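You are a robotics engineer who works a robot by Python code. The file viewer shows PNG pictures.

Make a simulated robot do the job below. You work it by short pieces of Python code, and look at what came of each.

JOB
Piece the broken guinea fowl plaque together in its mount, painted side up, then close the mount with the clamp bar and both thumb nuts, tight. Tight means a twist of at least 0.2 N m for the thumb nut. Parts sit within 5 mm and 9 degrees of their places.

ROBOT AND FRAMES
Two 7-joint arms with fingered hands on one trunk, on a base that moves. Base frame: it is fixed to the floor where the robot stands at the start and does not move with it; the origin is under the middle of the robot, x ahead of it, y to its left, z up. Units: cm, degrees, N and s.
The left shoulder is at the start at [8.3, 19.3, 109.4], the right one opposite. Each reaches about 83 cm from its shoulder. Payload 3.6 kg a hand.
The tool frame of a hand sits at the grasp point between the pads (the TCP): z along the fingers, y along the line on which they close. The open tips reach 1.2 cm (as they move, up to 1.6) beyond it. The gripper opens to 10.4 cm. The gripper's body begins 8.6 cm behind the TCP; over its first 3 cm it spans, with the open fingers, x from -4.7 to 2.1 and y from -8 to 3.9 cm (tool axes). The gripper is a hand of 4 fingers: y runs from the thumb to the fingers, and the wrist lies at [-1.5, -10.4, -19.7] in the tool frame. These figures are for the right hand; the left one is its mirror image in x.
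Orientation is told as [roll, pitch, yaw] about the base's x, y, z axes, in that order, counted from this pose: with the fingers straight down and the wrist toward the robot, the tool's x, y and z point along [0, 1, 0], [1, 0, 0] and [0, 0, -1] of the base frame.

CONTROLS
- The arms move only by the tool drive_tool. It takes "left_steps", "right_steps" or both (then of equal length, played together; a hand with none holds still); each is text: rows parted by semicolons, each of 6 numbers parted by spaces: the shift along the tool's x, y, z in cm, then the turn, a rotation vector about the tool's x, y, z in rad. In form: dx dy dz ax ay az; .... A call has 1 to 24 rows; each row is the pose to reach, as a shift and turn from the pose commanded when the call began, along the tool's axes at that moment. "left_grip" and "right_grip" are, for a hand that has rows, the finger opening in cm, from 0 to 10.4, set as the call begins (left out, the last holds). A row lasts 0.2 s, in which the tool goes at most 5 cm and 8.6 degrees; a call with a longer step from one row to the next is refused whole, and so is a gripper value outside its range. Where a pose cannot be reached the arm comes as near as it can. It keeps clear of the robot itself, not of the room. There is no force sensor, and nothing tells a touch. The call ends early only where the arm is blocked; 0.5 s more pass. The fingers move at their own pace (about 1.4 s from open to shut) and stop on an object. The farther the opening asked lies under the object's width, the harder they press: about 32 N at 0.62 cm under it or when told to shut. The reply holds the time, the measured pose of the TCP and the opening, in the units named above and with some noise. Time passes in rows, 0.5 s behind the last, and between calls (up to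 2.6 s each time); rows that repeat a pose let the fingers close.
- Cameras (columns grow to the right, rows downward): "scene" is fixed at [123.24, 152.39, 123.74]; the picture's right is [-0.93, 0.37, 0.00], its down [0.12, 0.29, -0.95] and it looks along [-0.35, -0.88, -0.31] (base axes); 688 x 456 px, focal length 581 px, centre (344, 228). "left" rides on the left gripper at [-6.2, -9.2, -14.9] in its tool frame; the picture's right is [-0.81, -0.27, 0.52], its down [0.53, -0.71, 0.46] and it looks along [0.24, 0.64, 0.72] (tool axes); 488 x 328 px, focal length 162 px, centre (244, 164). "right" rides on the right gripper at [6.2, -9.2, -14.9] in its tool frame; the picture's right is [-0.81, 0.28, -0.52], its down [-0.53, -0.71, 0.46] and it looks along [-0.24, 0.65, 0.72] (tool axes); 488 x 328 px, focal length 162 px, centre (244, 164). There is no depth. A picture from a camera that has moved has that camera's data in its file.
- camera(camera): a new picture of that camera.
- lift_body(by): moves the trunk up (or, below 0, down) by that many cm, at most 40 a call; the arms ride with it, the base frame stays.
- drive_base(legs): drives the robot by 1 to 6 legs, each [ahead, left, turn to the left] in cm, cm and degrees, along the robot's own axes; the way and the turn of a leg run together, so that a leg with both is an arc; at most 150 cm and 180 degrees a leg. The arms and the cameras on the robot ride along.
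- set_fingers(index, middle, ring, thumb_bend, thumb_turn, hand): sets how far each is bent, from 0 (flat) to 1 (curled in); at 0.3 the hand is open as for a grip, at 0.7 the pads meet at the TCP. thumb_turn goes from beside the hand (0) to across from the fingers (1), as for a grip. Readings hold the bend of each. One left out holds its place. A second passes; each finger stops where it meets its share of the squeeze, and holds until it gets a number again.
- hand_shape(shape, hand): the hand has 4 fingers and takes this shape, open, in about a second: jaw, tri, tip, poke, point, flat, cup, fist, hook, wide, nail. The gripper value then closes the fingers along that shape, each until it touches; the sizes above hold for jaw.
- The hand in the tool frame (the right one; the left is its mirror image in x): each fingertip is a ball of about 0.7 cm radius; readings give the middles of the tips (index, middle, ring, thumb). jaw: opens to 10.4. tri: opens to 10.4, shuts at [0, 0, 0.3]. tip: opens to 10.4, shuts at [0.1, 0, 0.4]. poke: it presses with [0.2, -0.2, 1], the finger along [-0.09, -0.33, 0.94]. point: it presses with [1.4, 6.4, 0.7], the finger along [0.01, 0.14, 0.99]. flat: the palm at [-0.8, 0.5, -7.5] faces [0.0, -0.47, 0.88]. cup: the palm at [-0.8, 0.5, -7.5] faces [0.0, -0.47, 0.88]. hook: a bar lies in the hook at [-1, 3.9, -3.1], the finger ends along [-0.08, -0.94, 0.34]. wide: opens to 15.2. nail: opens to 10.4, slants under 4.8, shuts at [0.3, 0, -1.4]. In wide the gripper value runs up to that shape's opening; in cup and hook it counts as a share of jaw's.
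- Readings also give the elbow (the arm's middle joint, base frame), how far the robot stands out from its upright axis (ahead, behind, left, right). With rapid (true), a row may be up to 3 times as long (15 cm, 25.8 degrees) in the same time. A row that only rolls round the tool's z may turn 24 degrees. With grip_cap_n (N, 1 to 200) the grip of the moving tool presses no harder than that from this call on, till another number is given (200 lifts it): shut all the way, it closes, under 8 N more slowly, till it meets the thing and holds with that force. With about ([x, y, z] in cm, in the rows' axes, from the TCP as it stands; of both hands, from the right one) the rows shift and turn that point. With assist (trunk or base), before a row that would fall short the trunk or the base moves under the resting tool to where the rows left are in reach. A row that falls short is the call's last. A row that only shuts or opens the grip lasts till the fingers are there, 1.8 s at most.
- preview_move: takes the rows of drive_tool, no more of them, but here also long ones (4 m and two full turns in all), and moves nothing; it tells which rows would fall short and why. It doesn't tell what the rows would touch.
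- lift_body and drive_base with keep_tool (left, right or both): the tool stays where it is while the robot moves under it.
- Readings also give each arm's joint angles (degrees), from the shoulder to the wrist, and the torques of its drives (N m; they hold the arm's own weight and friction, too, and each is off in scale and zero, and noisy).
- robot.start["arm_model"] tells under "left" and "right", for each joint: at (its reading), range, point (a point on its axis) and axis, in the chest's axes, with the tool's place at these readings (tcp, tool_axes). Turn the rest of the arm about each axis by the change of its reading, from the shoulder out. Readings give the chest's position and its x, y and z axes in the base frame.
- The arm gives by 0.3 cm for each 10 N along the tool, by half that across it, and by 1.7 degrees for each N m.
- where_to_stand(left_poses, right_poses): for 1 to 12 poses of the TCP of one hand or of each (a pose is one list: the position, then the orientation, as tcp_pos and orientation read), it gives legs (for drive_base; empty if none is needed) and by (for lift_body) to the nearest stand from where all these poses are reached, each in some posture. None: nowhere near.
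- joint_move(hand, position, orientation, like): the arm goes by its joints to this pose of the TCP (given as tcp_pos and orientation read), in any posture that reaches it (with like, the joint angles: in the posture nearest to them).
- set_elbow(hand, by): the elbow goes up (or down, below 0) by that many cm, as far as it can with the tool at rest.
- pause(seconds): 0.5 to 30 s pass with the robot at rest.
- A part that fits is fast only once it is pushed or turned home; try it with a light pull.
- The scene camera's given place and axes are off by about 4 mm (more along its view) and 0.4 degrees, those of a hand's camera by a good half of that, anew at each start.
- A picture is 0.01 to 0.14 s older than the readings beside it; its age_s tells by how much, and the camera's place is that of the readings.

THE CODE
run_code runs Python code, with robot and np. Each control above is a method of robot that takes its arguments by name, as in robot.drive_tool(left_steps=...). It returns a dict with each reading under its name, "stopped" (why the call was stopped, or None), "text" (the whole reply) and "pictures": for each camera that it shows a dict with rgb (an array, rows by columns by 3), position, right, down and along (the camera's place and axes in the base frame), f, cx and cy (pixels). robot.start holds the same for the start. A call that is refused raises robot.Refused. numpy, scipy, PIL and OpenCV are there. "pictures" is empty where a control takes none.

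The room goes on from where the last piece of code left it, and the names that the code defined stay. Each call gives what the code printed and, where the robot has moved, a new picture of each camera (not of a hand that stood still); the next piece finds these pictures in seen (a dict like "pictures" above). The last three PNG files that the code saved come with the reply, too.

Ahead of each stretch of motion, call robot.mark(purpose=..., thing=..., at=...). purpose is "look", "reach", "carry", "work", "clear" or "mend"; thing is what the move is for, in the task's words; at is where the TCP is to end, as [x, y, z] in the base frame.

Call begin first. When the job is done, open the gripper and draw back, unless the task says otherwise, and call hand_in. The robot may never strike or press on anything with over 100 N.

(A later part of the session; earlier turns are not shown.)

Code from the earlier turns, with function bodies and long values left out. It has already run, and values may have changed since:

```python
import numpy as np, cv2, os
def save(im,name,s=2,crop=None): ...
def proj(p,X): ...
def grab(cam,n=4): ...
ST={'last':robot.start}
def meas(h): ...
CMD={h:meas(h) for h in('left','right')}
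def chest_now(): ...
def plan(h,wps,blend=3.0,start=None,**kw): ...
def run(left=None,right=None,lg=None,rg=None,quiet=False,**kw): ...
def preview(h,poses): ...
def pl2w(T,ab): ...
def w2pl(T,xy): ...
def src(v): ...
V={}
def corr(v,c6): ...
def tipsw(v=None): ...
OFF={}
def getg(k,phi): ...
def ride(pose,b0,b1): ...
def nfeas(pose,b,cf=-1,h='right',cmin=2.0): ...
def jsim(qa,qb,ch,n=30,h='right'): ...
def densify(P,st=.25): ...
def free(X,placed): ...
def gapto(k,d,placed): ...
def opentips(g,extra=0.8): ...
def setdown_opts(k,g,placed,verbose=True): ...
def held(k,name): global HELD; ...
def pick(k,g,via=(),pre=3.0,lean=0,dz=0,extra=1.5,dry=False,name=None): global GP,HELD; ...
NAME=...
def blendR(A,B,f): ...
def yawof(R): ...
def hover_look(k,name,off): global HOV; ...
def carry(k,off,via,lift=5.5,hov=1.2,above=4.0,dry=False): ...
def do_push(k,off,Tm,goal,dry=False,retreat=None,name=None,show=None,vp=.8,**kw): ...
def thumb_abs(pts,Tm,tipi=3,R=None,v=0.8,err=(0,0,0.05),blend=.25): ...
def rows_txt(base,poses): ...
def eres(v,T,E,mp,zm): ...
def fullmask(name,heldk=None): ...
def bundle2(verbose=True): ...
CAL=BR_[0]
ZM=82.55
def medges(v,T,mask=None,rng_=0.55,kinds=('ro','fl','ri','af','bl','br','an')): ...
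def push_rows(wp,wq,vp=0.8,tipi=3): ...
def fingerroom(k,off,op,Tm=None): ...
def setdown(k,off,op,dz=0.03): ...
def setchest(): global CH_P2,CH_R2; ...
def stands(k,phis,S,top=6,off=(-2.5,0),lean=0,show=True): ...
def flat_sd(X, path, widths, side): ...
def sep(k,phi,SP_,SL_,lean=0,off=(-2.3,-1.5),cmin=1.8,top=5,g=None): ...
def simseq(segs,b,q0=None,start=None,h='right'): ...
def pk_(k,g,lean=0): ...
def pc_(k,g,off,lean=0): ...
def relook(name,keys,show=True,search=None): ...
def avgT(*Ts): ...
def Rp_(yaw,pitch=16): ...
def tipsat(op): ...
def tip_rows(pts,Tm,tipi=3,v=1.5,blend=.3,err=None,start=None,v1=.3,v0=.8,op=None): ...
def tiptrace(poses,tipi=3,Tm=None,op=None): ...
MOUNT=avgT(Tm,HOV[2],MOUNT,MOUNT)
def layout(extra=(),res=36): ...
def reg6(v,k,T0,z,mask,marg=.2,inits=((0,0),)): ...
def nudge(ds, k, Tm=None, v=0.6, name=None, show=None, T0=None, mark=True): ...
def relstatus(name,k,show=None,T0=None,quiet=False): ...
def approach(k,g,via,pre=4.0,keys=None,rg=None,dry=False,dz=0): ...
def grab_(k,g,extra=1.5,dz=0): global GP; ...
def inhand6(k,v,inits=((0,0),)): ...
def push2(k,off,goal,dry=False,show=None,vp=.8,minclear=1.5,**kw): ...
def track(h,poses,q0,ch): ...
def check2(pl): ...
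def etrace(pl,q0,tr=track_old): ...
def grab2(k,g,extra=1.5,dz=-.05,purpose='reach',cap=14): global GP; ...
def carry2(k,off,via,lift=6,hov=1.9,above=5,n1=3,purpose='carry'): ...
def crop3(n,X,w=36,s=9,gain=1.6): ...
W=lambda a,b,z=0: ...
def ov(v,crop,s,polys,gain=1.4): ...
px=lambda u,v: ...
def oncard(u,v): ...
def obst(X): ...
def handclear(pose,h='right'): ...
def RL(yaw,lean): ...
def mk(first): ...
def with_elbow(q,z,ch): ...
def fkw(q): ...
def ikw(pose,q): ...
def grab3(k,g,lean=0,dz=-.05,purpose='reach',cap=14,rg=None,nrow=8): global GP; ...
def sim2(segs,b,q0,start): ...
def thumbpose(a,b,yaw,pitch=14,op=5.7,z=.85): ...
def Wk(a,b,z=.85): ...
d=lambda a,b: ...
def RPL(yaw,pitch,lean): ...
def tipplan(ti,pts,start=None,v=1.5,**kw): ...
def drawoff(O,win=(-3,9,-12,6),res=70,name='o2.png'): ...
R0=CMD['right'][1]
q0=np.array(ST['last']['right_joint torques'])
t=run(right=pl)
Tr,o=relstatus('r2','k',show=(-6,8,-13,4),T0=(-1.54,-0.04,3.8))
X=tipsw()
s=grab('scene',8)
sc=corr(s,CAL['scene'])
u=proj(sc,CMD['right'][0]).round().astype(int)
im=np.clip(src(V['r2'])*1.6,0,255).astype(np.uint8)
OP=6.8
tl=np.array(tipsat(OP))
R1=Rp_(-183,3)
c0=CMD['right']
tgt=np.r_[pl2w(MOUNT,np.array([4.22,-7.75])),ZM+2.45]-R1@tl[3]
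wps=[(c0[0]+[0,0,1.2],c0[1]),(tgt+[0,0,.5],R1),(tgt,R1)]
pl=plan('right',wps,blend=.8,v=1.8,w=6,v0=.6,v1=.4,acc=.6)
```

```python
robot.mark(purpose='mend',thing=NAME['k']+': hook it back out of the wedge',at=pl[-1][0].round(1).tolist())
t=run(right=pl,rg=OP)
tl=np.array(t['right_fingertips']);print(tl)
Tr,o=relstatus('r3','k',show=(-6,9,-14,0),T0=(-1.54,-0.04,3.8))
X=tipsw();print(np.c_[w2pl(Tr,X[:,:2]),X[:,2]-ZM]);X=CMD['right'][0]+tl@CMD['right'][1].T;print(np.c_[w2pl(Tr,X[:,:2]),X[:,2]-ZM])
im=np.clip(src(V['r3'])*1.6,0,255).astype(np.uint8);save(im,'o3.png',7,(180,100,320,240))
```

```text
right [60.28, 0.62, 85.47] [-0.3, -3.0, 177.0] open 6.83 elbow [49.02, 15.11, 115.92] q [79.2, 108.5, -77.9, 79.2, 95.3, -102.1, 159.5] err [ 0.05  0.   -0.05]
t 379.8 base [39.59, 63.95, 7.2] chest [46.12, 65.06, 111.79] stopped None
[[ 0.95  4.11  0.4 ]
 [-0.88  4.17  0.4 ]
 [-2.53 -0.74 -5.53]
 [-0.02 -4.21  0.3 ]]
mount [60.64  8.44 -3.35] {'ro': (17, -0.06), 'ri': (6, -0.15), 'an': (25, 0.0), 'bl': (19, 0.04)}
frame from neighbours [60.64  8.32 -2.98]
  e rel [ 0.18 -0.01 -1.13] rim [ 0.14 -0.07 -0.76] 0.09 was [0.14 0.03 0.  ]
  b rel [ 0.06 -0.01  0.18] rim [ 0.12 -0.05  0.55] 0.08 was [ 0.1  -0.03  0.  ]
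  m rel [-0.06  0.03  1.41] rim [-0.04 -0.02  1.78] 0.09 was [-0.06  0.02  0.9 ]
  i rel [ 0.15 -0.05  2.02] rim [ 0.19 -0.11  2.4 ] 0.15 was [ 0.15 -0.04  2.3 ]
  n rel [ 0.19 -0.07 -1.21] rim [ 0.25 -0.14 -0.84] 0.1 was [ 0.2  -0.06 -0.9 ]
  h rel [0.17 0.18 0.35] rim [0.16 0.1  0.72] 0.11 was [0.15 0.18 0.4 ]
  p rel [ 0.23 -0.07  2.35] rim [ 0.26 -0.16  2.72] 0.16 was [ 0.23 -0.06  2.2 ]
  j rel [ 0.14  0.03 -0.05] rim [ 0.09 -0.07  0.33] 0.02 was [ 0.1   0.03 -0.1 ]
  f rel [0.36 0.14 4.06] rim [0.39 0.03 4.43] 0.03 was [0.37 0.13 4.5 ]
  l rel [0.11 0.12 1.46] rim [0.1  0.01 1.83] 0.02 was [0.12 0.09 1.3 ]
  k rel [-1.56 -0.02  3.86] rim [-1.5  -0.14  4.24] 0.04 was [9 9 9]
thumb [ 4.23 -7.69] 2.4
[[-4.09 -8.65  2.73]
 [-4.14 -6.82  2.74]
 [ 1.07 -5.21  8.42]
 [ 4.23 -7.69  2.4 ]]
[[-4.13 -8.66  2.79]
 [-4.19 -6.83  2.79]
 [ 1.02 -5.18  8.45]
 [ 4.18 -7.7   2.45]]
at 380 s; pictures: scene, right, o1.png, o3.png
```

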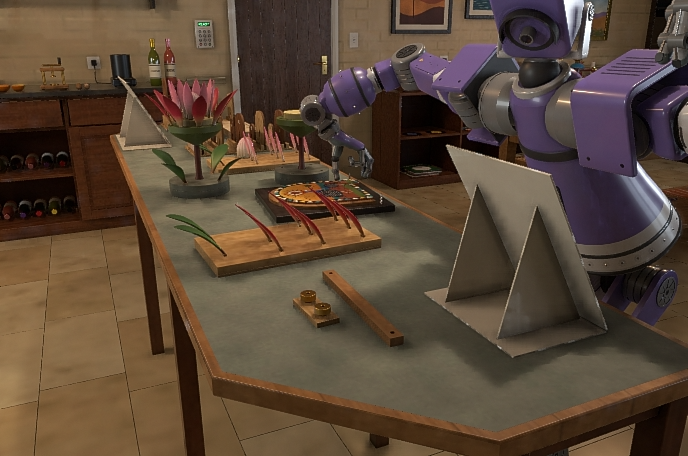

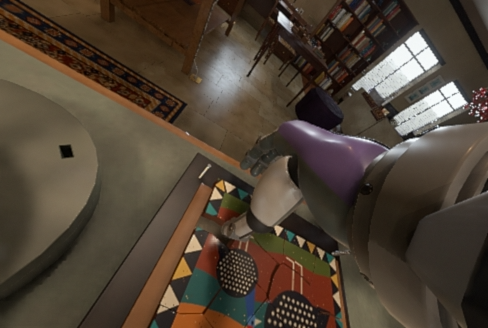

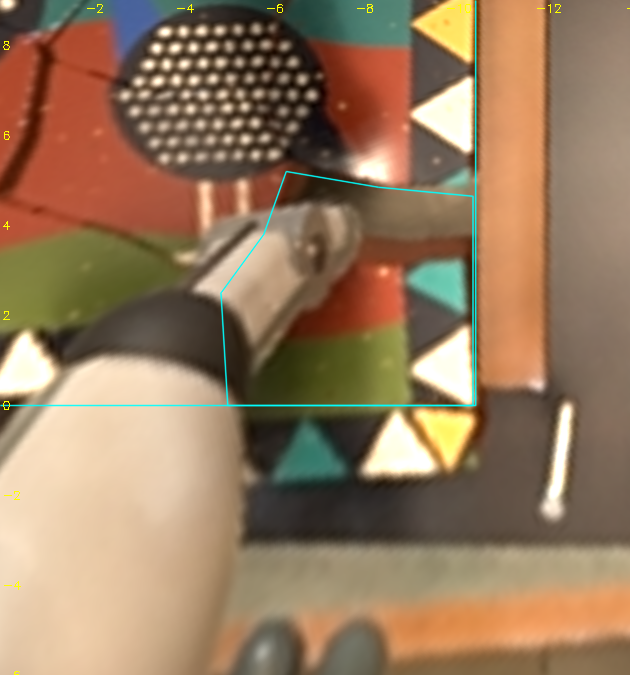

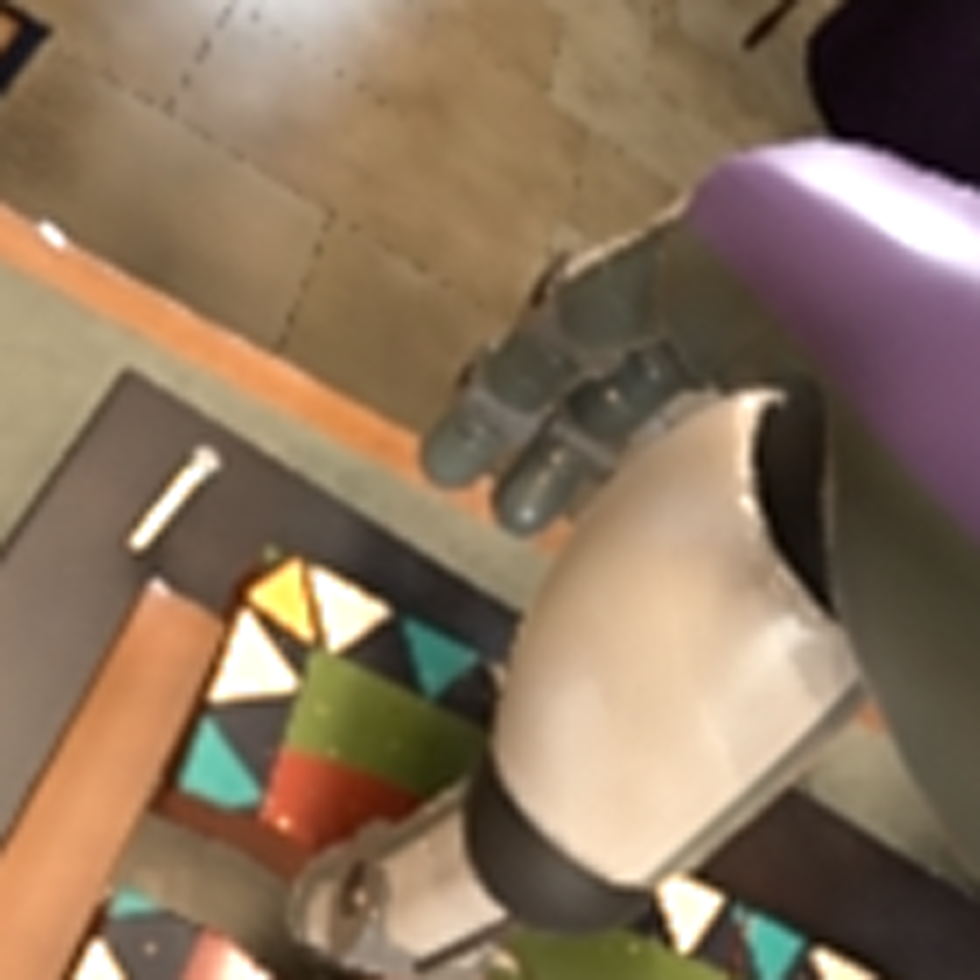

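```python
pl=tipplan(3,[(4.15,-7.7,1.0,R1),(1.9,-7.45,1.0,R1)],v=.6,v0=.5,v1=.3,blend=.4)
pl.append(pl[-1])
print(len(pl),preview('right',pl).split('\n')[0])
robot.mark(purpose='mend',thing=NAME['k']+': hook it back out of the wedge',at=pl[-1][0].round(1).tolist())
t=run(right=pl)
print(np.array(t['right_fingertips'])-tl)
Tr,o=relstatus('r4','k',show=(-6,9,-14,0),T0=(-3.5,-0.04,2))
im=np.clip(src(V['r4'])*1.6,0,255).astype(np.uint8);save(im,'o3.png',7,(170,120,310,260))
```

```text
8 every row is in reach
right [57.93, 1.06, 84.27] [-0.3, -3.0, 177.0] open 6.84 elbow [48.06, 15.8, 116.93] q [78.5, 111.3, -82.5, 83.0, 97.0, -96.8, 160.1] err [-0.02  0.04  0.2 ]
t 381.5 base [39.59, 63.95, 7.2] chest [46.12, 65.07, 111.79] stopped None
[[0. 0. 0.]
 [0. 0. 0.]
 [0. 0. 0.]
 [0. 0. 0.]]
mount [60.63  8.38 -3.3 ] {'ro': (10, -0.07), 'ri': (3, 0.04), 'an': (31, 0.01), 'bl': (16, 0.07)}
frame from neighbours [60.61  8.25 -3.24]
  n rel [ 0.22 -0.06 -0.8 ] rim [ 0.22 -0.19 -0.74] 0.07 was [ 0.2  -0.06 -0.9 ]
  h rel [0.1  0.17 0.12] rim [0.1  0.05 0.18] 0.09 was [0.15 0.18 0.4 ]
  p rel [ 0.26 -0.09  2.1 ] rim [ 0.26 -0.21  2.16] 0.13 was [ 0.23 -0.06  2.2 ]
  j rel [0.11 0.06 0.3 ] rim [ 0.1  -0.07  0.36] 0.02 was [ 0.1   0.03 -0.1 ]
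  f rel [0.36 0.13 4.13] rim [ 0.35 -0.    4.19] 0.03 was [0.37 0.13 4.5 ]
  l rel [0.1  0.13 1.69] rim [0.09 0.   1.75] 0.03 was [0.12 0.09 1.3 ]
  k rel [-3.6  -0.05 11.02] rim [-3.6  -0.18 11.09] 0.05 was [9 9 9]
thumb [ 1.92 -7.29] 1.2
at 382 s; pictures: scene, right, o1.png, o3.png
```

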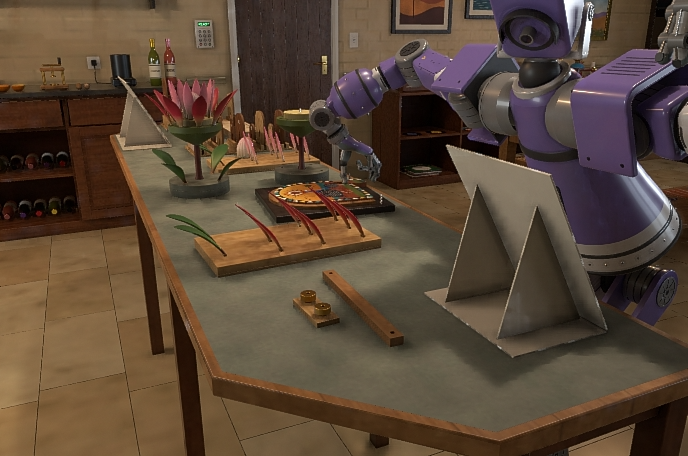

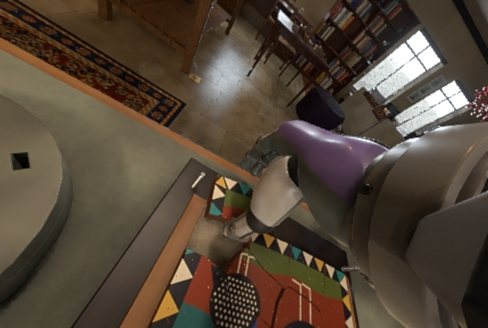

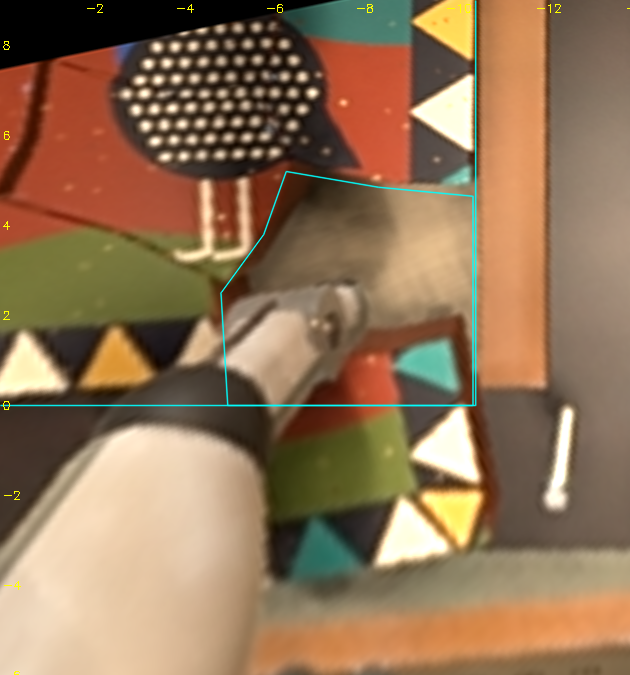

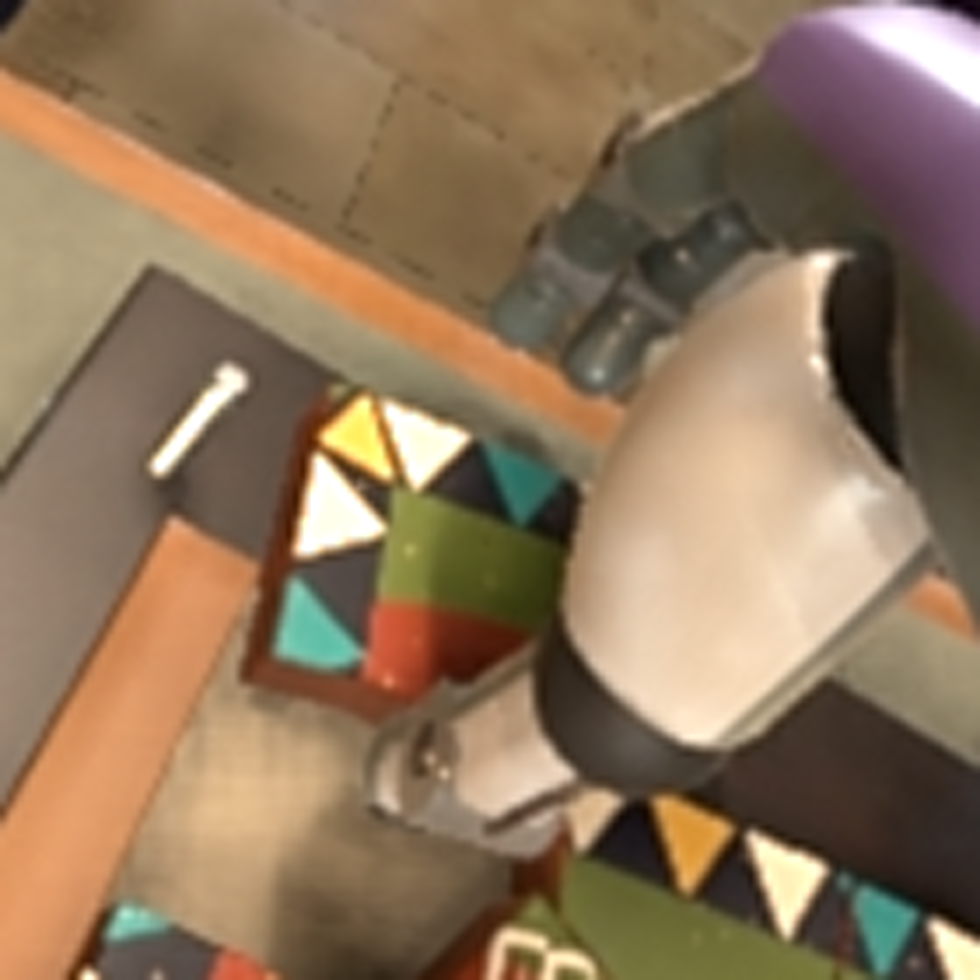

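```python
pl=tipplan(3,[(1.8,-5.55,1.0,R1)],v=.6,v0=.5,v1=.2,blend=.4)
pl.append(pl[-1])
print(len(pl),preview('right',pl).split('\n')[0])
q0=np.array(ST['last']['right_joint torques'])
robot.mark(purpose='mend',thing=NAME['f']+': press it square against its neighbour',at=pl[-1][0].round(1).tolist())
t=run(right=pl)
print(np.array(t['right_fingertips'])-tl,np.array(t['right_joint torques'])-q0)
Tr,o=relstatus('r5','k',show=(-6,9,-13,5),T0=(-3.7,-0.04,12))
im=np.clip(src(V['r5'])*1.6,0,255).astype(np.uint8);save(im,'o3.png',7,(170,120,310,260))
```

```text
5 every row is in reach
right [57.86, 2.94, 84.13] [-0.2, -3.0, 177.0] open 6.83 elbow [46.84, 15.79, 117.36] q [80.0, 113.1, -82.7, 88.6, 97.0, -97.4, 163.9] err [-0.1   0.01  0.06]
t 382.6 base [39.59, 63.95, 7.2] chest [46.18, 65.08, 111.6] stopped None
[[0. 0. 0.]
 [0. 0. 0.]
 [0. 0. 0.]
 [0. 0. 0.]] [-0.22 -0.97  0.2   0.05  0.15 -0.01 -0.04]
mount [60.75  8.42 -3.49] {'ro': (35, 0.01), 'an': (28, -0.01), 'bl': (16, 0.05)}
frame from neighbours [60.74  8.3  -2.88]
  n rel [ 0.16 -0.1  -0.95] rim [ 0.25 -0.14 -0.34] 0.05 was [ 0.2  -0.06 -0.9 ]
  h rel [0.17 0.18 1.18] rim [0.13 0.13 1.79] 0.09 was [0.15 0.18 0.4 ]
  p rel [ 0.24 -0.1   1.92] rim [ 0.27 -0.18  2.53] 0.19 was [ 0.23 -0.06  2.2 ]
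  j rel [0.18 0.04 0.11] rim [ 0.08 -0.05  0.72] 0.02 was [ 0.1   0.03 -0.1 ]
  f rel [0.35 0.19 4.03] rim [0.36 0.08 4.64] 0.05 was [0.37 0.13 4.5 ]
  l rel [0.13 0.12 1.35] rim [0.08 0.01 1.96] 0.02 was [0.12 0.09 1.3 ]
  k rel [-3.72 -0.01 11.65] rim [-3.65 -0.15 12.26] 0.03 was [9 9 9]
thumb [ 1.58 -5.48] 1.06
at 383 s; pictures: scene, right, o1.png, o3.png
```

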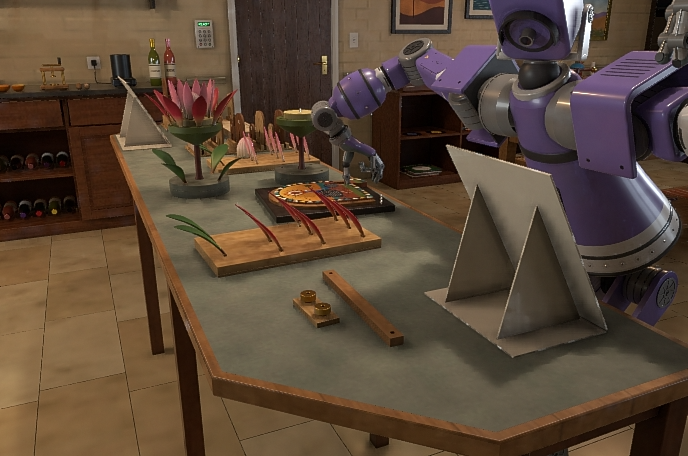

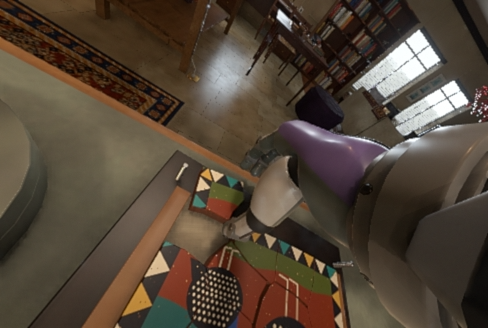

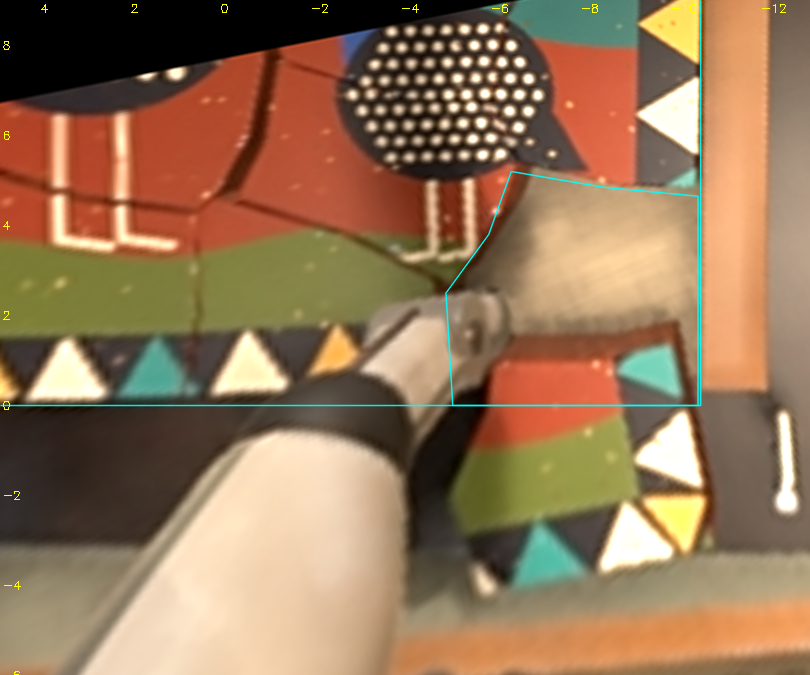

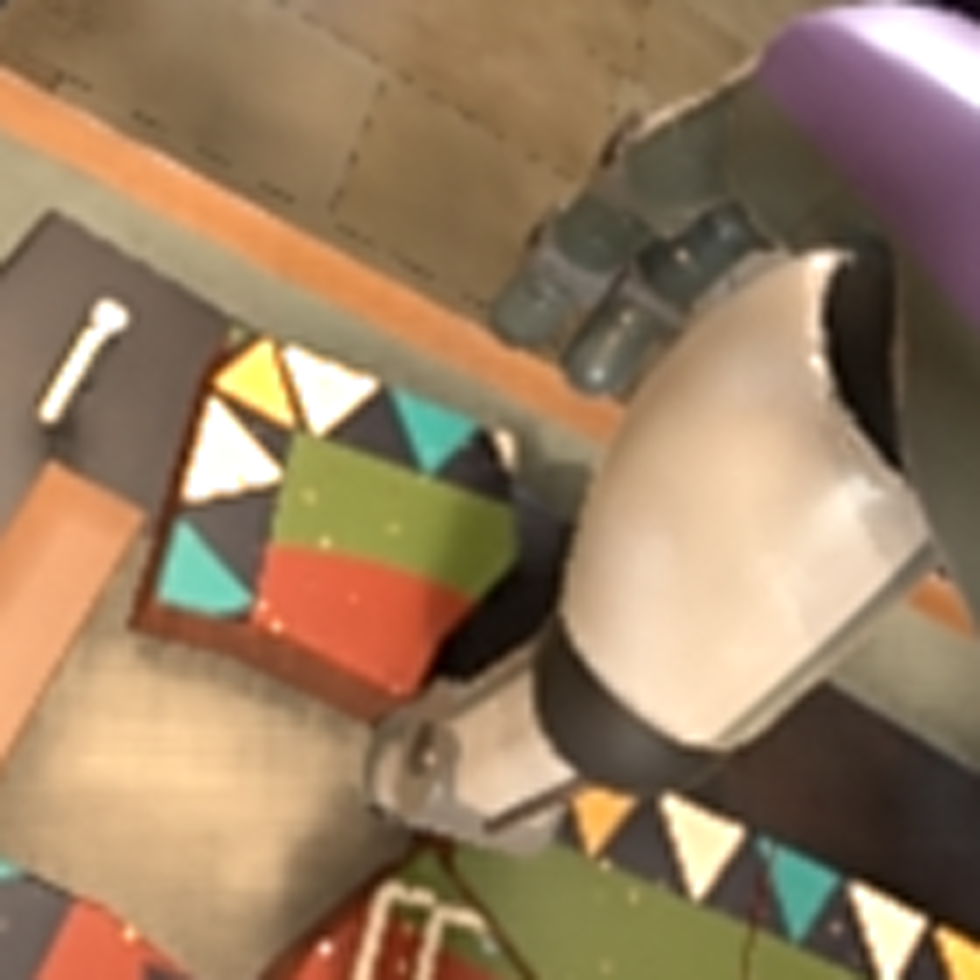

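```python
pl=tipplan(3,[(1.75,-5.3,1.0,R1),(1.45,-5.2,1.0,R1)],v=.2,v0=.2,v1=.15,blend=.1)
pl.append(pl[-1])
print(len(pl),preview('right',pl).split('\n')[0])
robot.mark(purpose='mend',thing=NAME['f']+': press it square against its neighbour',at=pl[-1][0].round(1).tolist())
t=run(right=pl)
print(np.array(t['right_fingertips'])-tl,np.array(t['right_joint torques'])-q0)
Tr,o=relstatus('r6','k',show=(-6,9,-13,12),T0=(-3.7,-0.04,12))
im=np.clip(src(V['r6'])*1.6,0,255).astype(np.uint8);save(im,'o3.png',6,(170,130,370,300))
```

```text
4 every row is in reach
right [57.53, 3.25, 84.04] [-0.3, -3.0, 176.9] open 6.92 elbow [47.04, 15.91, 117.6] q [80.0, 113.8, -83.1, 89.7, 97.3, -96.9, 164.4] err [-0.1  -0.04 -0.03]
t 383.7 base [39.59, 63.95, 7.2] chest [46.19, 65.07, 111.6] stopped None
[[ 0.    0.    0.  ]
 [ 0.    0.    0.  ]
 [ 0.    0.    0.  ]
 [ 0.1   0.05 -0.02]] [-0.31 -0.92  0.13  0.41  0.25 -0.02 -0.11]
mount [60.64  8.44 -3.45] {'ro': (35, 0.01), 'an': (30, -0.01), 'bl': (15, 0.04)}
frame from neighbours [60.6   8.38 -3.3 ]
  n rel [ 0.28 -0.1  -0.53] rim [ 0.26 -0.14 -0.39] 0.05 was [ 0.2  -0.06 -0.9 ]
  h rel [0.14 0.13 0.12] rim [0.1  0.1  0.26] 0.09 was [0.15 0.18 0.4 ]
  p rel [ 0.31 -0.13  2.48] rim [ 0.28 -0.17  2.63] 0.19 was [ 0.23 -0.06  2.2 ]
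  j rel [ 0.16 -0.    0.34] rim [ 0.1  -0.05  0.48] 0.02 was [ 0.1   0.03 -0.1 ]
  f rel [0.19 0.27 0.9 ] rim [0.16 0.22 1.05] 0.04 was [0.37 0.13 4.5 ]
  l rel [0.1  0.13 0.36] rim [0.06 0.08 0.51] 0.02 was [0.12 0.09 1.3 ]
  k rel [-3.64 -0.08 12.22] rim [-3.65 -0.14 12.36] 0.03 was [9 9 9]
thumb [ 1.37 -5.37] 0.99
at 384 s; pictures: scene, right, o1.png, o3.png
```

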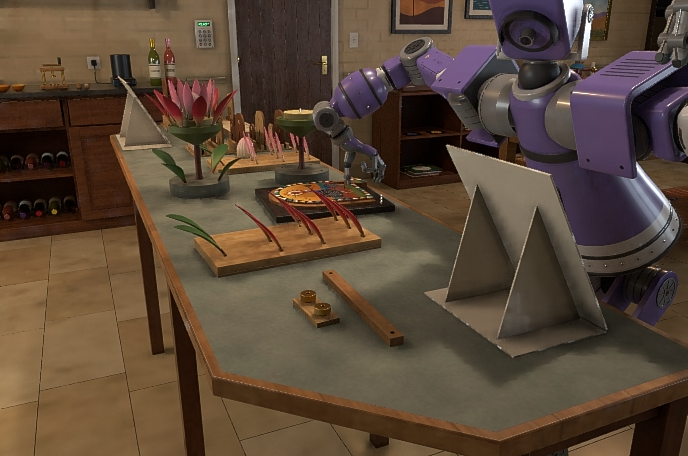

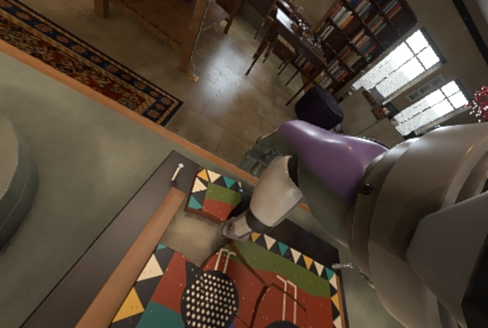

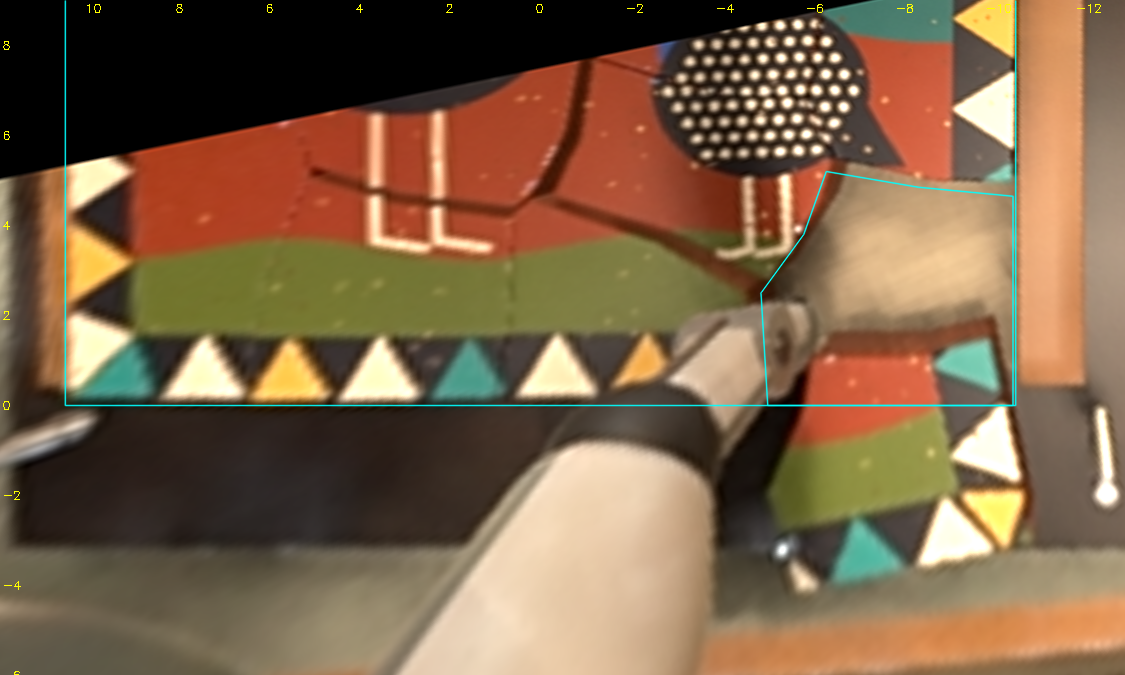

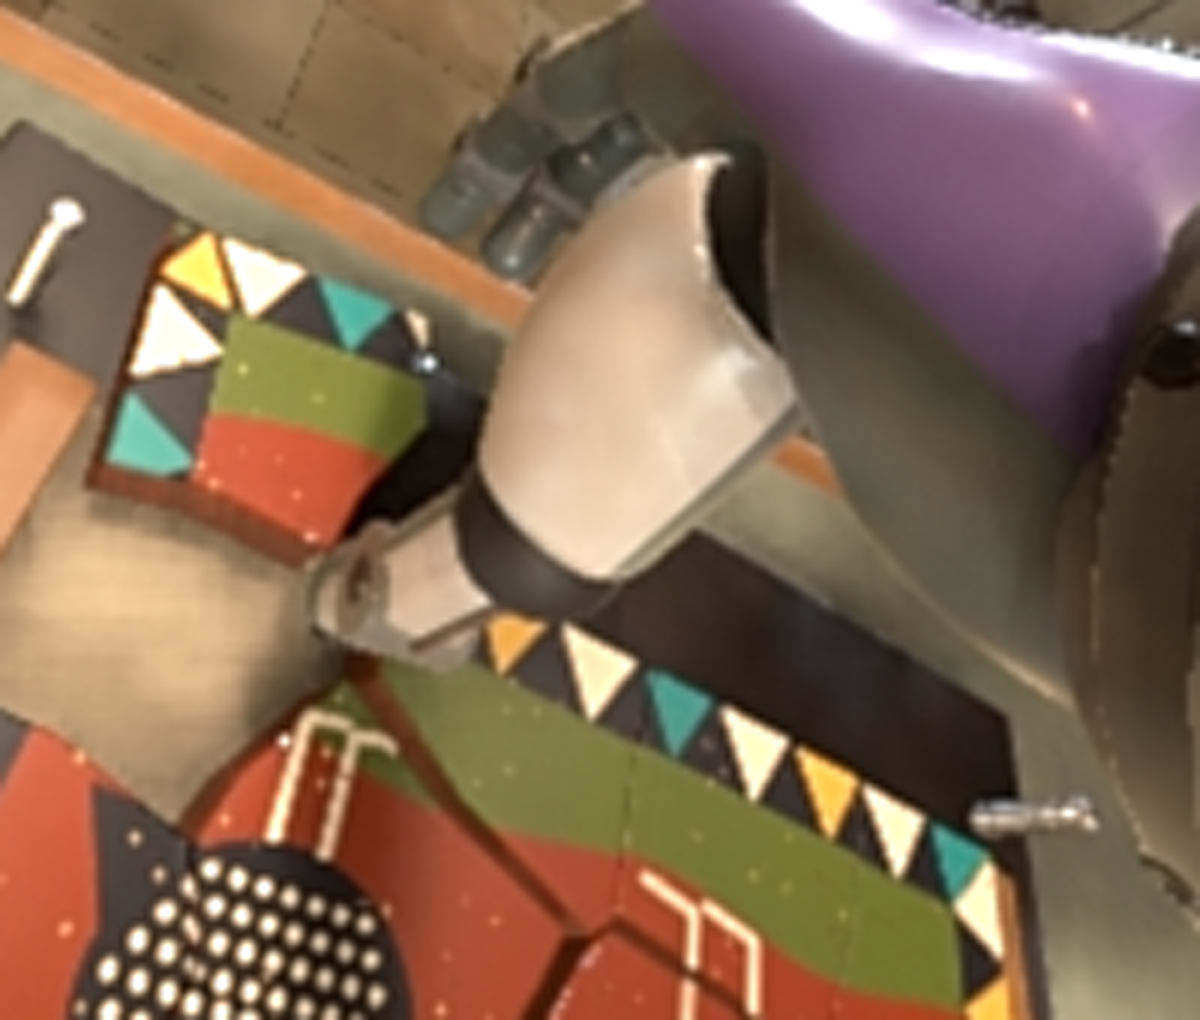

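```python
OFF['f']=(0.17,0.25,0.9);OFF['l']=(0.1,0.13,0.4)
R2=Rp_(-185,-16);c0=CMD['right']
w=lambda a,b,z,R,i=0:(np.r_[pl2w(MOUNT,np.array([a,b])),ZM+z]-R@tl[i],R)
wps=[(c0[0]+[0.15,-.45,.2],c0[1]),(c0[0]+[0.3,-.6,1.0],c0[1]),w(-5.4,-8.3,.9,R2)]
pl=plan('right',wps,blend=.5,v=1.3,w=6,v0=.4,v1=.6,acc=.5)
pl+=tipplan(0,[(-2.9,-8.6,.88,R2),(-1.7,-8.7,.85,R2)],start=pl[-1],v=.55,v0=.55,v1=.25)
pl.append(pl[-1])
print(len(pl),preview('right',pl).split('\n')[0]);tiptrace(pl,op=OP);ch=chest_now();print(check2(pl))
```

```text
14 every row is in reach
[[1.6, -5.6, 1.3], [-6.7, -6.6, 1.7], [-6.7, -4.8, 1.7]]
[[1.9, -6.0, 2.1], [-6.5, -6.9, 2.2], [-6.5, -5.1, 2.2]]
[[2.2, -6.5, 2.5], [-6.2, -7.3, 1.8], [-6.2, -5.5, 1.8]]
[[2.4, -6.9, 2.8], [-5.9, -7.7, 1.4], [-5.9, -5.9, 1.4]]
[[2.5, -7.3, 3.1], [-5.6, -8.0, 1.1], [-5.6, -6.3, 1.1]]
[[2.6, -7.6, 3.3], [-5.4, -8.3, 0.9], [-5.4, -6.5, 0.9]]
[[3.2, -7.7, 3.3], [-4.9, -8.3, 0.9], [-4.8, -6.6, 0.9]]
[[3.7, -7.7, 3.3], [-4.3, -8.4, 0.9], [-4.3, -6.6, 0.9]]
[[4.3, -7.8, 3.3], [-3.8, -8.5, 0.9], [-3.7, -6.7, 0.9]]
[[4.8, -7.9, 3.3], [-3.2, -8.5, 0.9], [-3.2, -6.8, 0.9]]
[[5.3, -7.9, 3.3], [-2.7, -8.6, 0.9], [-2.7, -6.8, 0.9]]
[[5.9, -8.0, 3.3], [-2.1, -8.6, 0.9], [-2.1, -6.9, 0.8]]
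[[6.3, -8.0, 3.2], [-1.7, -8.7, 0.8], [-1.7, -6.9, 0.8]]
[[6.3, -8.0, 3.2], [-1.7, -8.7, 0.8], [-1.7, -6.9, 0.8]]
ikerr 0.01 {'table': 4.9, 'mount': 1.3, 'A': 3.3, 'B': 19.4, 'petals': 24.4, 'card': 17.2} [105. 117. -90.  86.  92. -95. 161.] min|q6| 93.0
ikerr 0.01 {'table': 4.9, 'mount': 1.3, 'A': 3.3, 'B': 19.4, 'petals': 24.4, 'card': 17.2} [ 87. 117. -84.  86. 101. -86. 160.] min|q6| 83.0
3.3
at 384 s; pictures: scene
```

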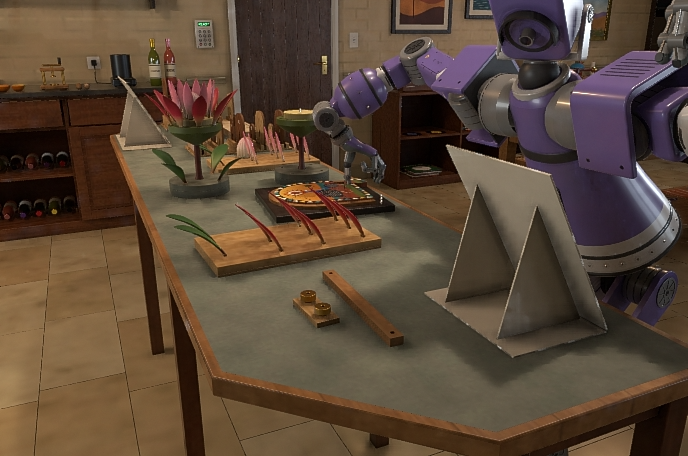

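```python
robot.mark(purpose='work',thing=NAME['k']+': slide it into its place',at=w(-.35,-8.7,.85,R2)[0].round(1).tolist())
t=run(right=pl[:10])
print(np.array(t['right_fingertips'])-tl)
Tr,o=relstatus('r7','k',show=(-6,9,-13,3),T0=(-2.7,-0.04,2))
im=np.clip(src(V['r7'])*1.6,0,255).astype(np.uint8);save(im,'o3.png',7,(170,110,310,250))
```

```text
right [60.78, 0.58, 84.95] [0.1, 15.8, 174.9] open 6.71 elbow [43.59, 16.85, 118.34] q [86.2, 119.4, -84.9, 88.1, 101.5, -84.2, 159.3] err [-0.09 -0.03  0.  ]
t 386.2 base [39.59, 63.95, 7.2] chest [46.19, 65.08, 111.6] stopped None
[[ 0.    0.    0.  ]
 [ 0.08  0.12  0.01]
 [ 0.    0.    0.  ]
 [ 0.01 -0.07  0.07]]
mount [60.46  8.34 -3.32] {'ro': (23, -0.05), 'ri': (5, -0.17), 'an': (9, 0.01), 'bl': (20, 0.02)}
frame from neighbours [60.52  8.26 -3.2 ]
  e rel [ 0.15  0.02 -0.23] rim [ 0.2  -0.03 -0.1 ] 0.03 was [0.14 0.03 0.  ]
  b rel [ 0.1  -0.04  0.09] rim [ 0.18 -0.09  0.22] 0.05 was [ 0.1  -0.03  0.  ]
  o rel [0.08 0.09 0.57] rim [0.13 0.04 0.7 ] 0.11 was [0.06 0.1  0.8 ]
  m rel [-0.05  0.    0.96] rim [ 0.01 -0.05  1.08] 0.07 was [-0.06  0.02  0.9 ]
  i rel [ 0.16 -0.06  2.44] rim [ 0.23 -0.11  2.56] 0.1 was [ 0.15 -0.04  2.3 ]
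  n rel [ 0.2  -0.08 -0.88] rim [ 0.28 -0.14 -0.76] 0.05 was [ 0.2  -0.06 -0.9 ]
  h rel [0.16 0.17 0.38] rim [0.22 0.11 0.51] 0.08 was [0.15 0.18 0.4 ]
  p rel [ 0.25 -0.1   3.11] rim [ 0.32 -0.16  3.24] 0.28 was [ 0.23 -0.06  2.2 ]
  j rel [ 0.1   0.03 -0.08] rim [ 0.14 -0.04  0.05] 0.01 was [ 0.1   0.03 -0.1 ]
  f rel [0.17 0.28 0.25] rim [0.24 0.21 0.38] 0.02 was [0.17 0.25 0.9 ]
  l rel [0.05 0.18 0.14] rim [0.11 0.11 0.27] 0.02 was [0.1  0.13 0.4 ]
  k rel [-2.57 -0.11  4.52] rim [-2.49 -0.19  4.65] 0.11 was [9 9 9]
thumb [ 4.9  -7.79] 3.21
at 386 s; pictures: scene, right, o1.png, o3.png
```

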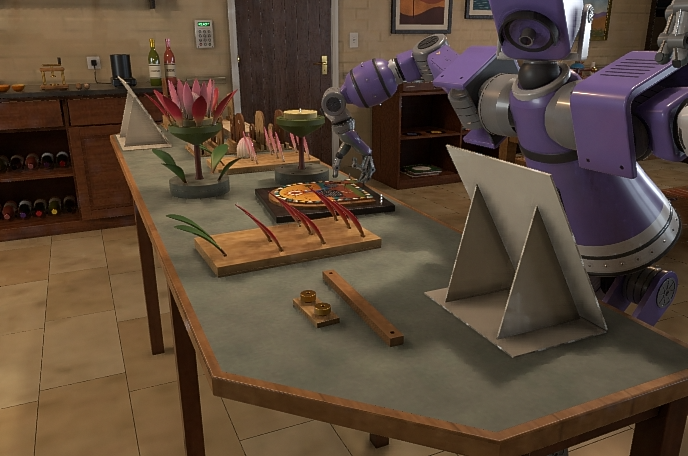

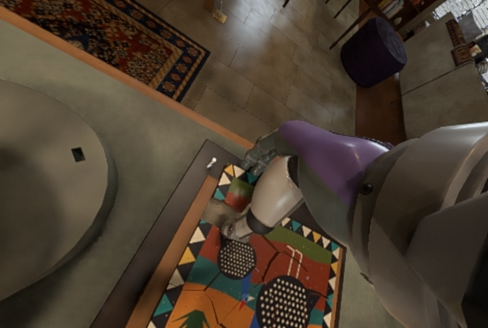

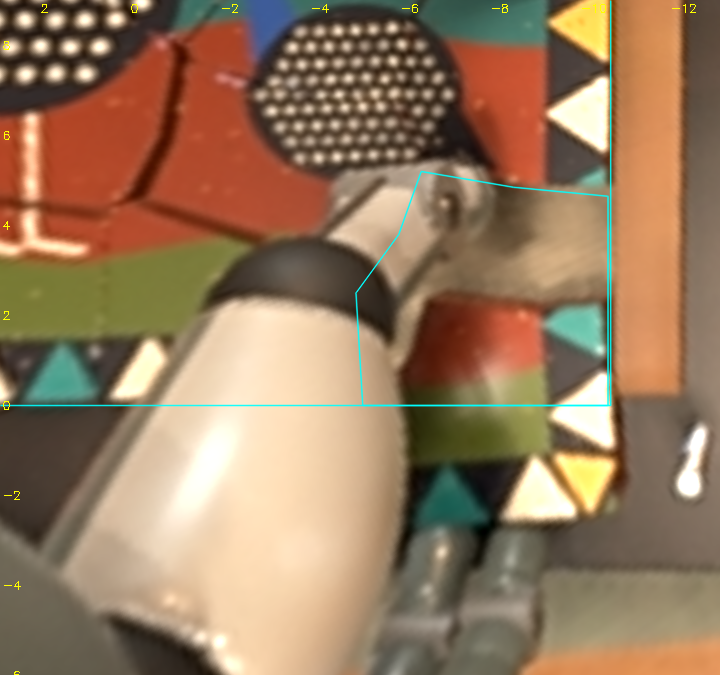

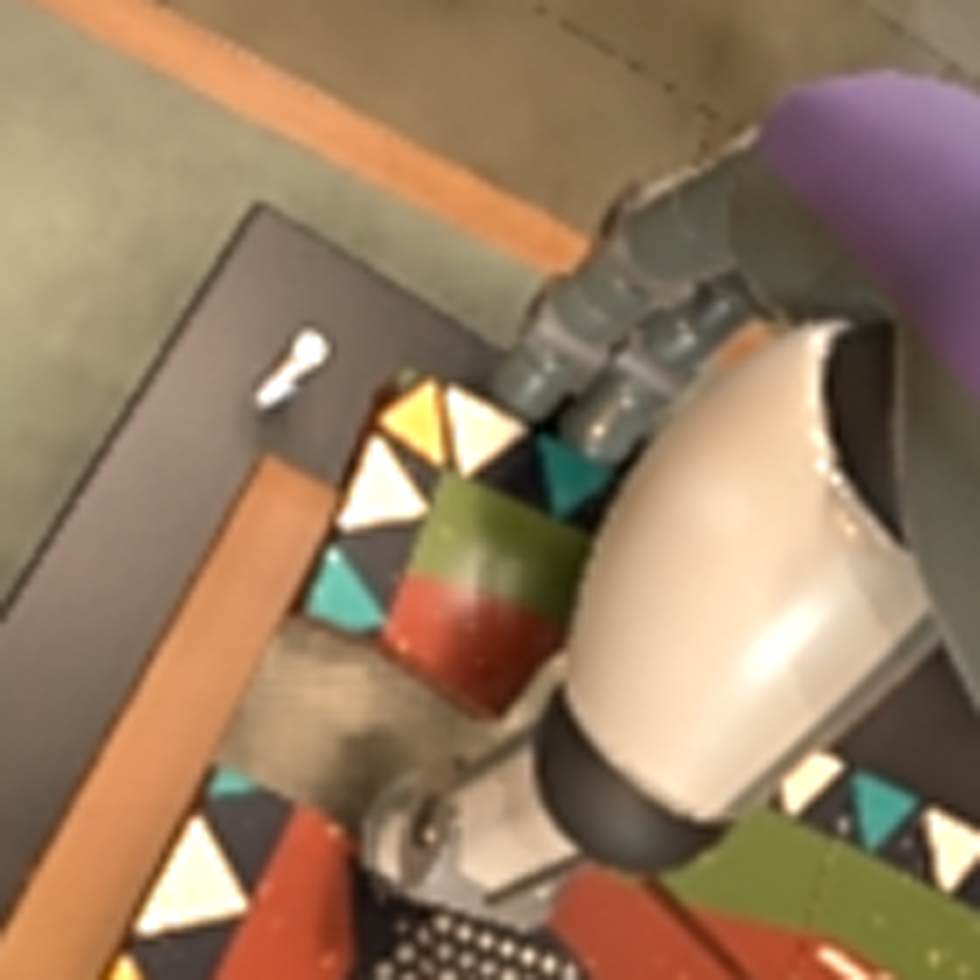

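```python
R3=Rp_(-187,-16)
pl=tipplan(0,[(-1.55,-8.65,.85,R3)],v=.55,v0=.4,v1=.3)
print(len(pl),preview('right',pl).split('\n')[0])
t=run(right=pl)
print(np.array(t['right_fingertips'])-tl)
OFF['f']=(0.17,0.27,0.3);OFF['l']=(0.07,0.16,0.2)
Tr,o=relstatus('r8','k',show=(-6,9,-13,3),T0=(-1.0,-0.08,1))
```

```text
4 every row is in reach
right [62.5, 0.41, 84.85] [0.1, 15.6, 173.3] open 6.71 elbow [44.68, 16.13, 117.08] q [87.7, 116.3, -83.7, 85.1, 100.8, -87.0, 161.3] err [-0.05  0.12 -0.07]
t 387.5 base [39.59, 63.95, 7.2] chest [46.19, 65.08, 111.61] stopped None
[[ 0.    0.    0.  ]
 [ 0.08  0.12  0.01]
 [ 0.    0.    0.  ]
 [ 0.01 -0.07  0.07]]
mount [60.45  8.58 -3.14] {'ro': (25, -0.03), 'ri': (6, 0.05), 'an': (10, -0.0), 'bl': (20, 0.05)}
frame from neighbours [60.57  8.45 -3.2 ]
  e rel [ 0.16  0.09 -0.16] rim [ 0.3  -0.04 -0.22] 0.02 was [0.14 0.03 0.  ]
  b rel [ 0.16 -0.07 -0.14] rim [ 0.28 -0.21 -0.2 ] 0.05 was [ 0.1  -0.03  0.  ]
  o rel [0.09 0.15 0.8 ] rim [0.22 0.01 0.74] 0.1 was [0.06 0.1  0.8 ]
  m rel [-0.04  0.03  0.86] rim [ 0.09 -0.11  0.8 ] 0.05 was [-0.06  0.02  0.9 ]
  i rel [ 0.17 -0.06  2.42] rim [ 0.29 -0.19  2.36] 0.09 was [ 0.15 -0.04  2.3 ]
  n rel [ 0.21 -0.12 -1.06] rim [ 0.33 -0.25 -1.12] 0.03 was [ 0.2  -0.06 -0.9 ]
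  h rel [0.16 0.21 0.49] rim [0.29 0.07 0.44] 0.08 was [0.15 0.18 0.4 ]
  p rel [ 0.22 -0.12  3.09] rim [ 0.35 -0.25  3.04] 0.16 was [ 0.23 -0.06  2.2 ]
  j rel [ 0.08  0.09 -0.08] rim [ 0.21 -0.03 -0.14] 0.01 was [ 0.1   0.03 -0.1 ]
  f rel [0.12 0.31 0.06] rim [0.25 0.19 0.  ] 0.01 was [0.17 0.27 0.3 ]
  l rel [0.02 0.21 0.22] rim [0.15 0.08 0.17] 0.02 was [0.07 0.16 0.2 ]
  k rel [-1.01 -0.14 -0.11] rim [-0.89 -0.27 -0.17] 0.15 was [9 9 9]
thumb [ 6.59 -8.17] 3.09
at 387 s; pictures: scene, right, o1.png
```

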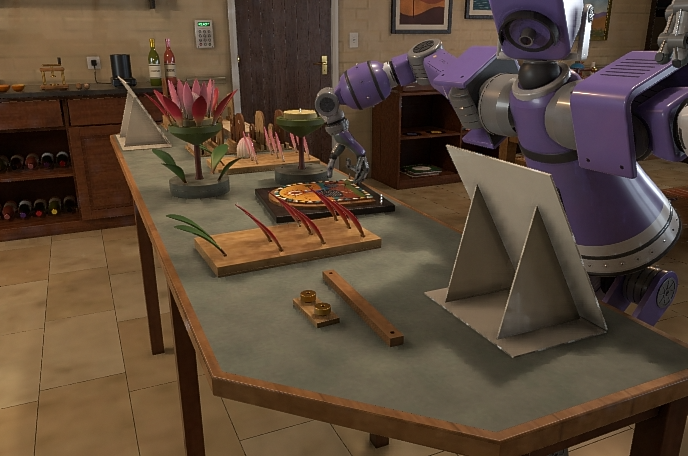

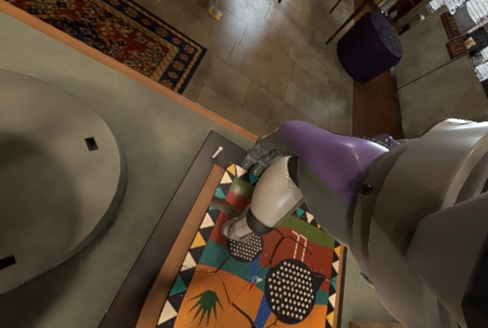

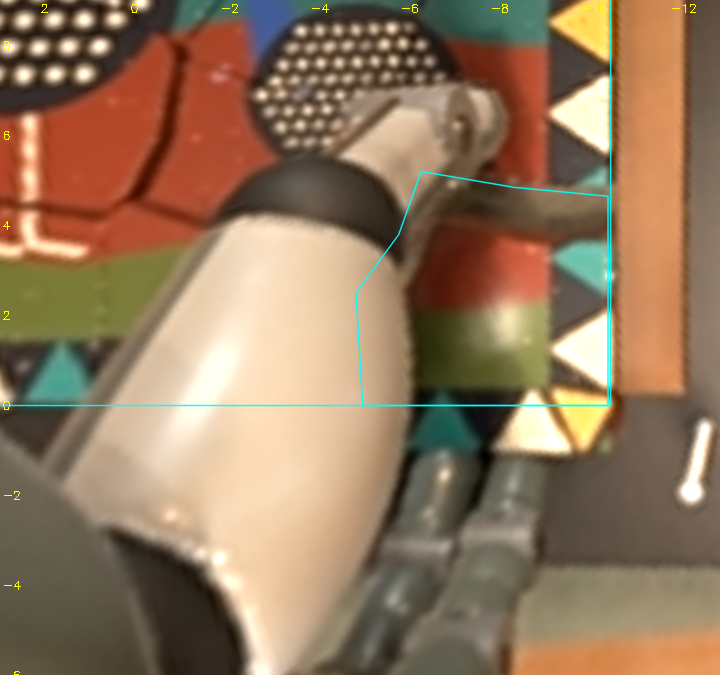

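```python
pl=tipplan(0,[(-0.45,-8.6,.85,R3)],v=.5,v0=.4,v1=.2)
print(len(pl),preview('right',pl).split('\n')[0])
t=run(right=pl)
print(np.array(t['right_fingertips'])-tl)
OFF['f']=(0.15,0.28,0.2);OFF['l']=(0.05,0.18,0.2)
Tr,o=relstatus('r9','k',show=(-6,14,-13,8),T0=(0.1,-0.1,0))
```

```text
3 every row is in reach
right [63.66, 0.29, 84.87] [0.0, 15.6, 173.2] open 6.71 elbow [45.44, 15.61, 116.69] q [87.3, 114.6, -82.4, 83.6, 100.7, -87.9, 161.7] err [ 0.01  0.01 -0.05]
t 388.4 base [39.59, 63.95, 7.2] chest [46.19, 65.08, 111.61] stopped None
[[ 0.    0.    0.  ]
 [ 0.08  0.12  0.01]
 [ 0.    0.    0.  ]
 [ 0.01 -0.07  0.07]]
mount [60.64  8.32 -3.39] {'ro': (26, -0.05), 'ri': (6, -0.06), 'an': (11, -0.0), 'bl': (19, 0.03)}
frame from neighbours [60.68  8.19 -3.17]
  e rel [ 0.13  0.06 -0.23] rim [ 0.15 -0.02 -0.01] 0.02 was [0.14 0.03 0.  ]
  g rel [ 0.09 -0.11  0.64] rim [ 0.15 -0.17  0.86] 0.02 was [ 0.1  -0.14 -0.2 ]
  b rel [ 0.11 -0.03 -0.  ] rim [ 0.19 -0.1   0.22] 0.06 was [ 0.1  -0.03  0.  ]
  o rel [0.06 0.13 0.8 ] rim [0.09 0.06 1.02] 0.09 was [0.06 0.1  0.8 ]
  m rel [-0.06  0.04  1.03] rim [-0.01 -0.04  1.26] 0.05 was [-0.06  0.02  0.9 ]
  i rel [ 0.14 -0.01  2.71] rim [ 0.21 -0.1   2.93] 0.09 was [ 0.15 -0.04  2.3 ]
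  n rel [ 0.19 -0.06 -1.18] rim [ 0.27 -0.16 -0.96] 0.04 was [ 0.2  -0.06 -0.9 ]
  h rel [0.14 0.2  0.44] rim [0.18 0.11 0.67] 0.07 was [0.15 0.18 0.4 ]
  p rel [ 0.28 -0.18  6.45] rim [ 0.34 -0.28  6.67] 0.08 was [ 0.23 -0.06  2.2 ]
  j rel [ 0.08  0.05 -0.19] rim [ 0.09 -0.06  0.03] 0.01 was [ 0.1   0.03 -0.1 ]
  l rel [ 0.03  0.22 -0.19] rim [0.06 0.1  0.03] 0.03 was [0.05 0.18 0.2 ]
  k rel [ 0.07 -0.07 -0.58] rim [ 0.15 -0.18 -0.35] 0.14 was [9 9 9]
thumb [ 7.63 -7.98] 3.11
at 388 s; pictures: scene, right, o1.png
```

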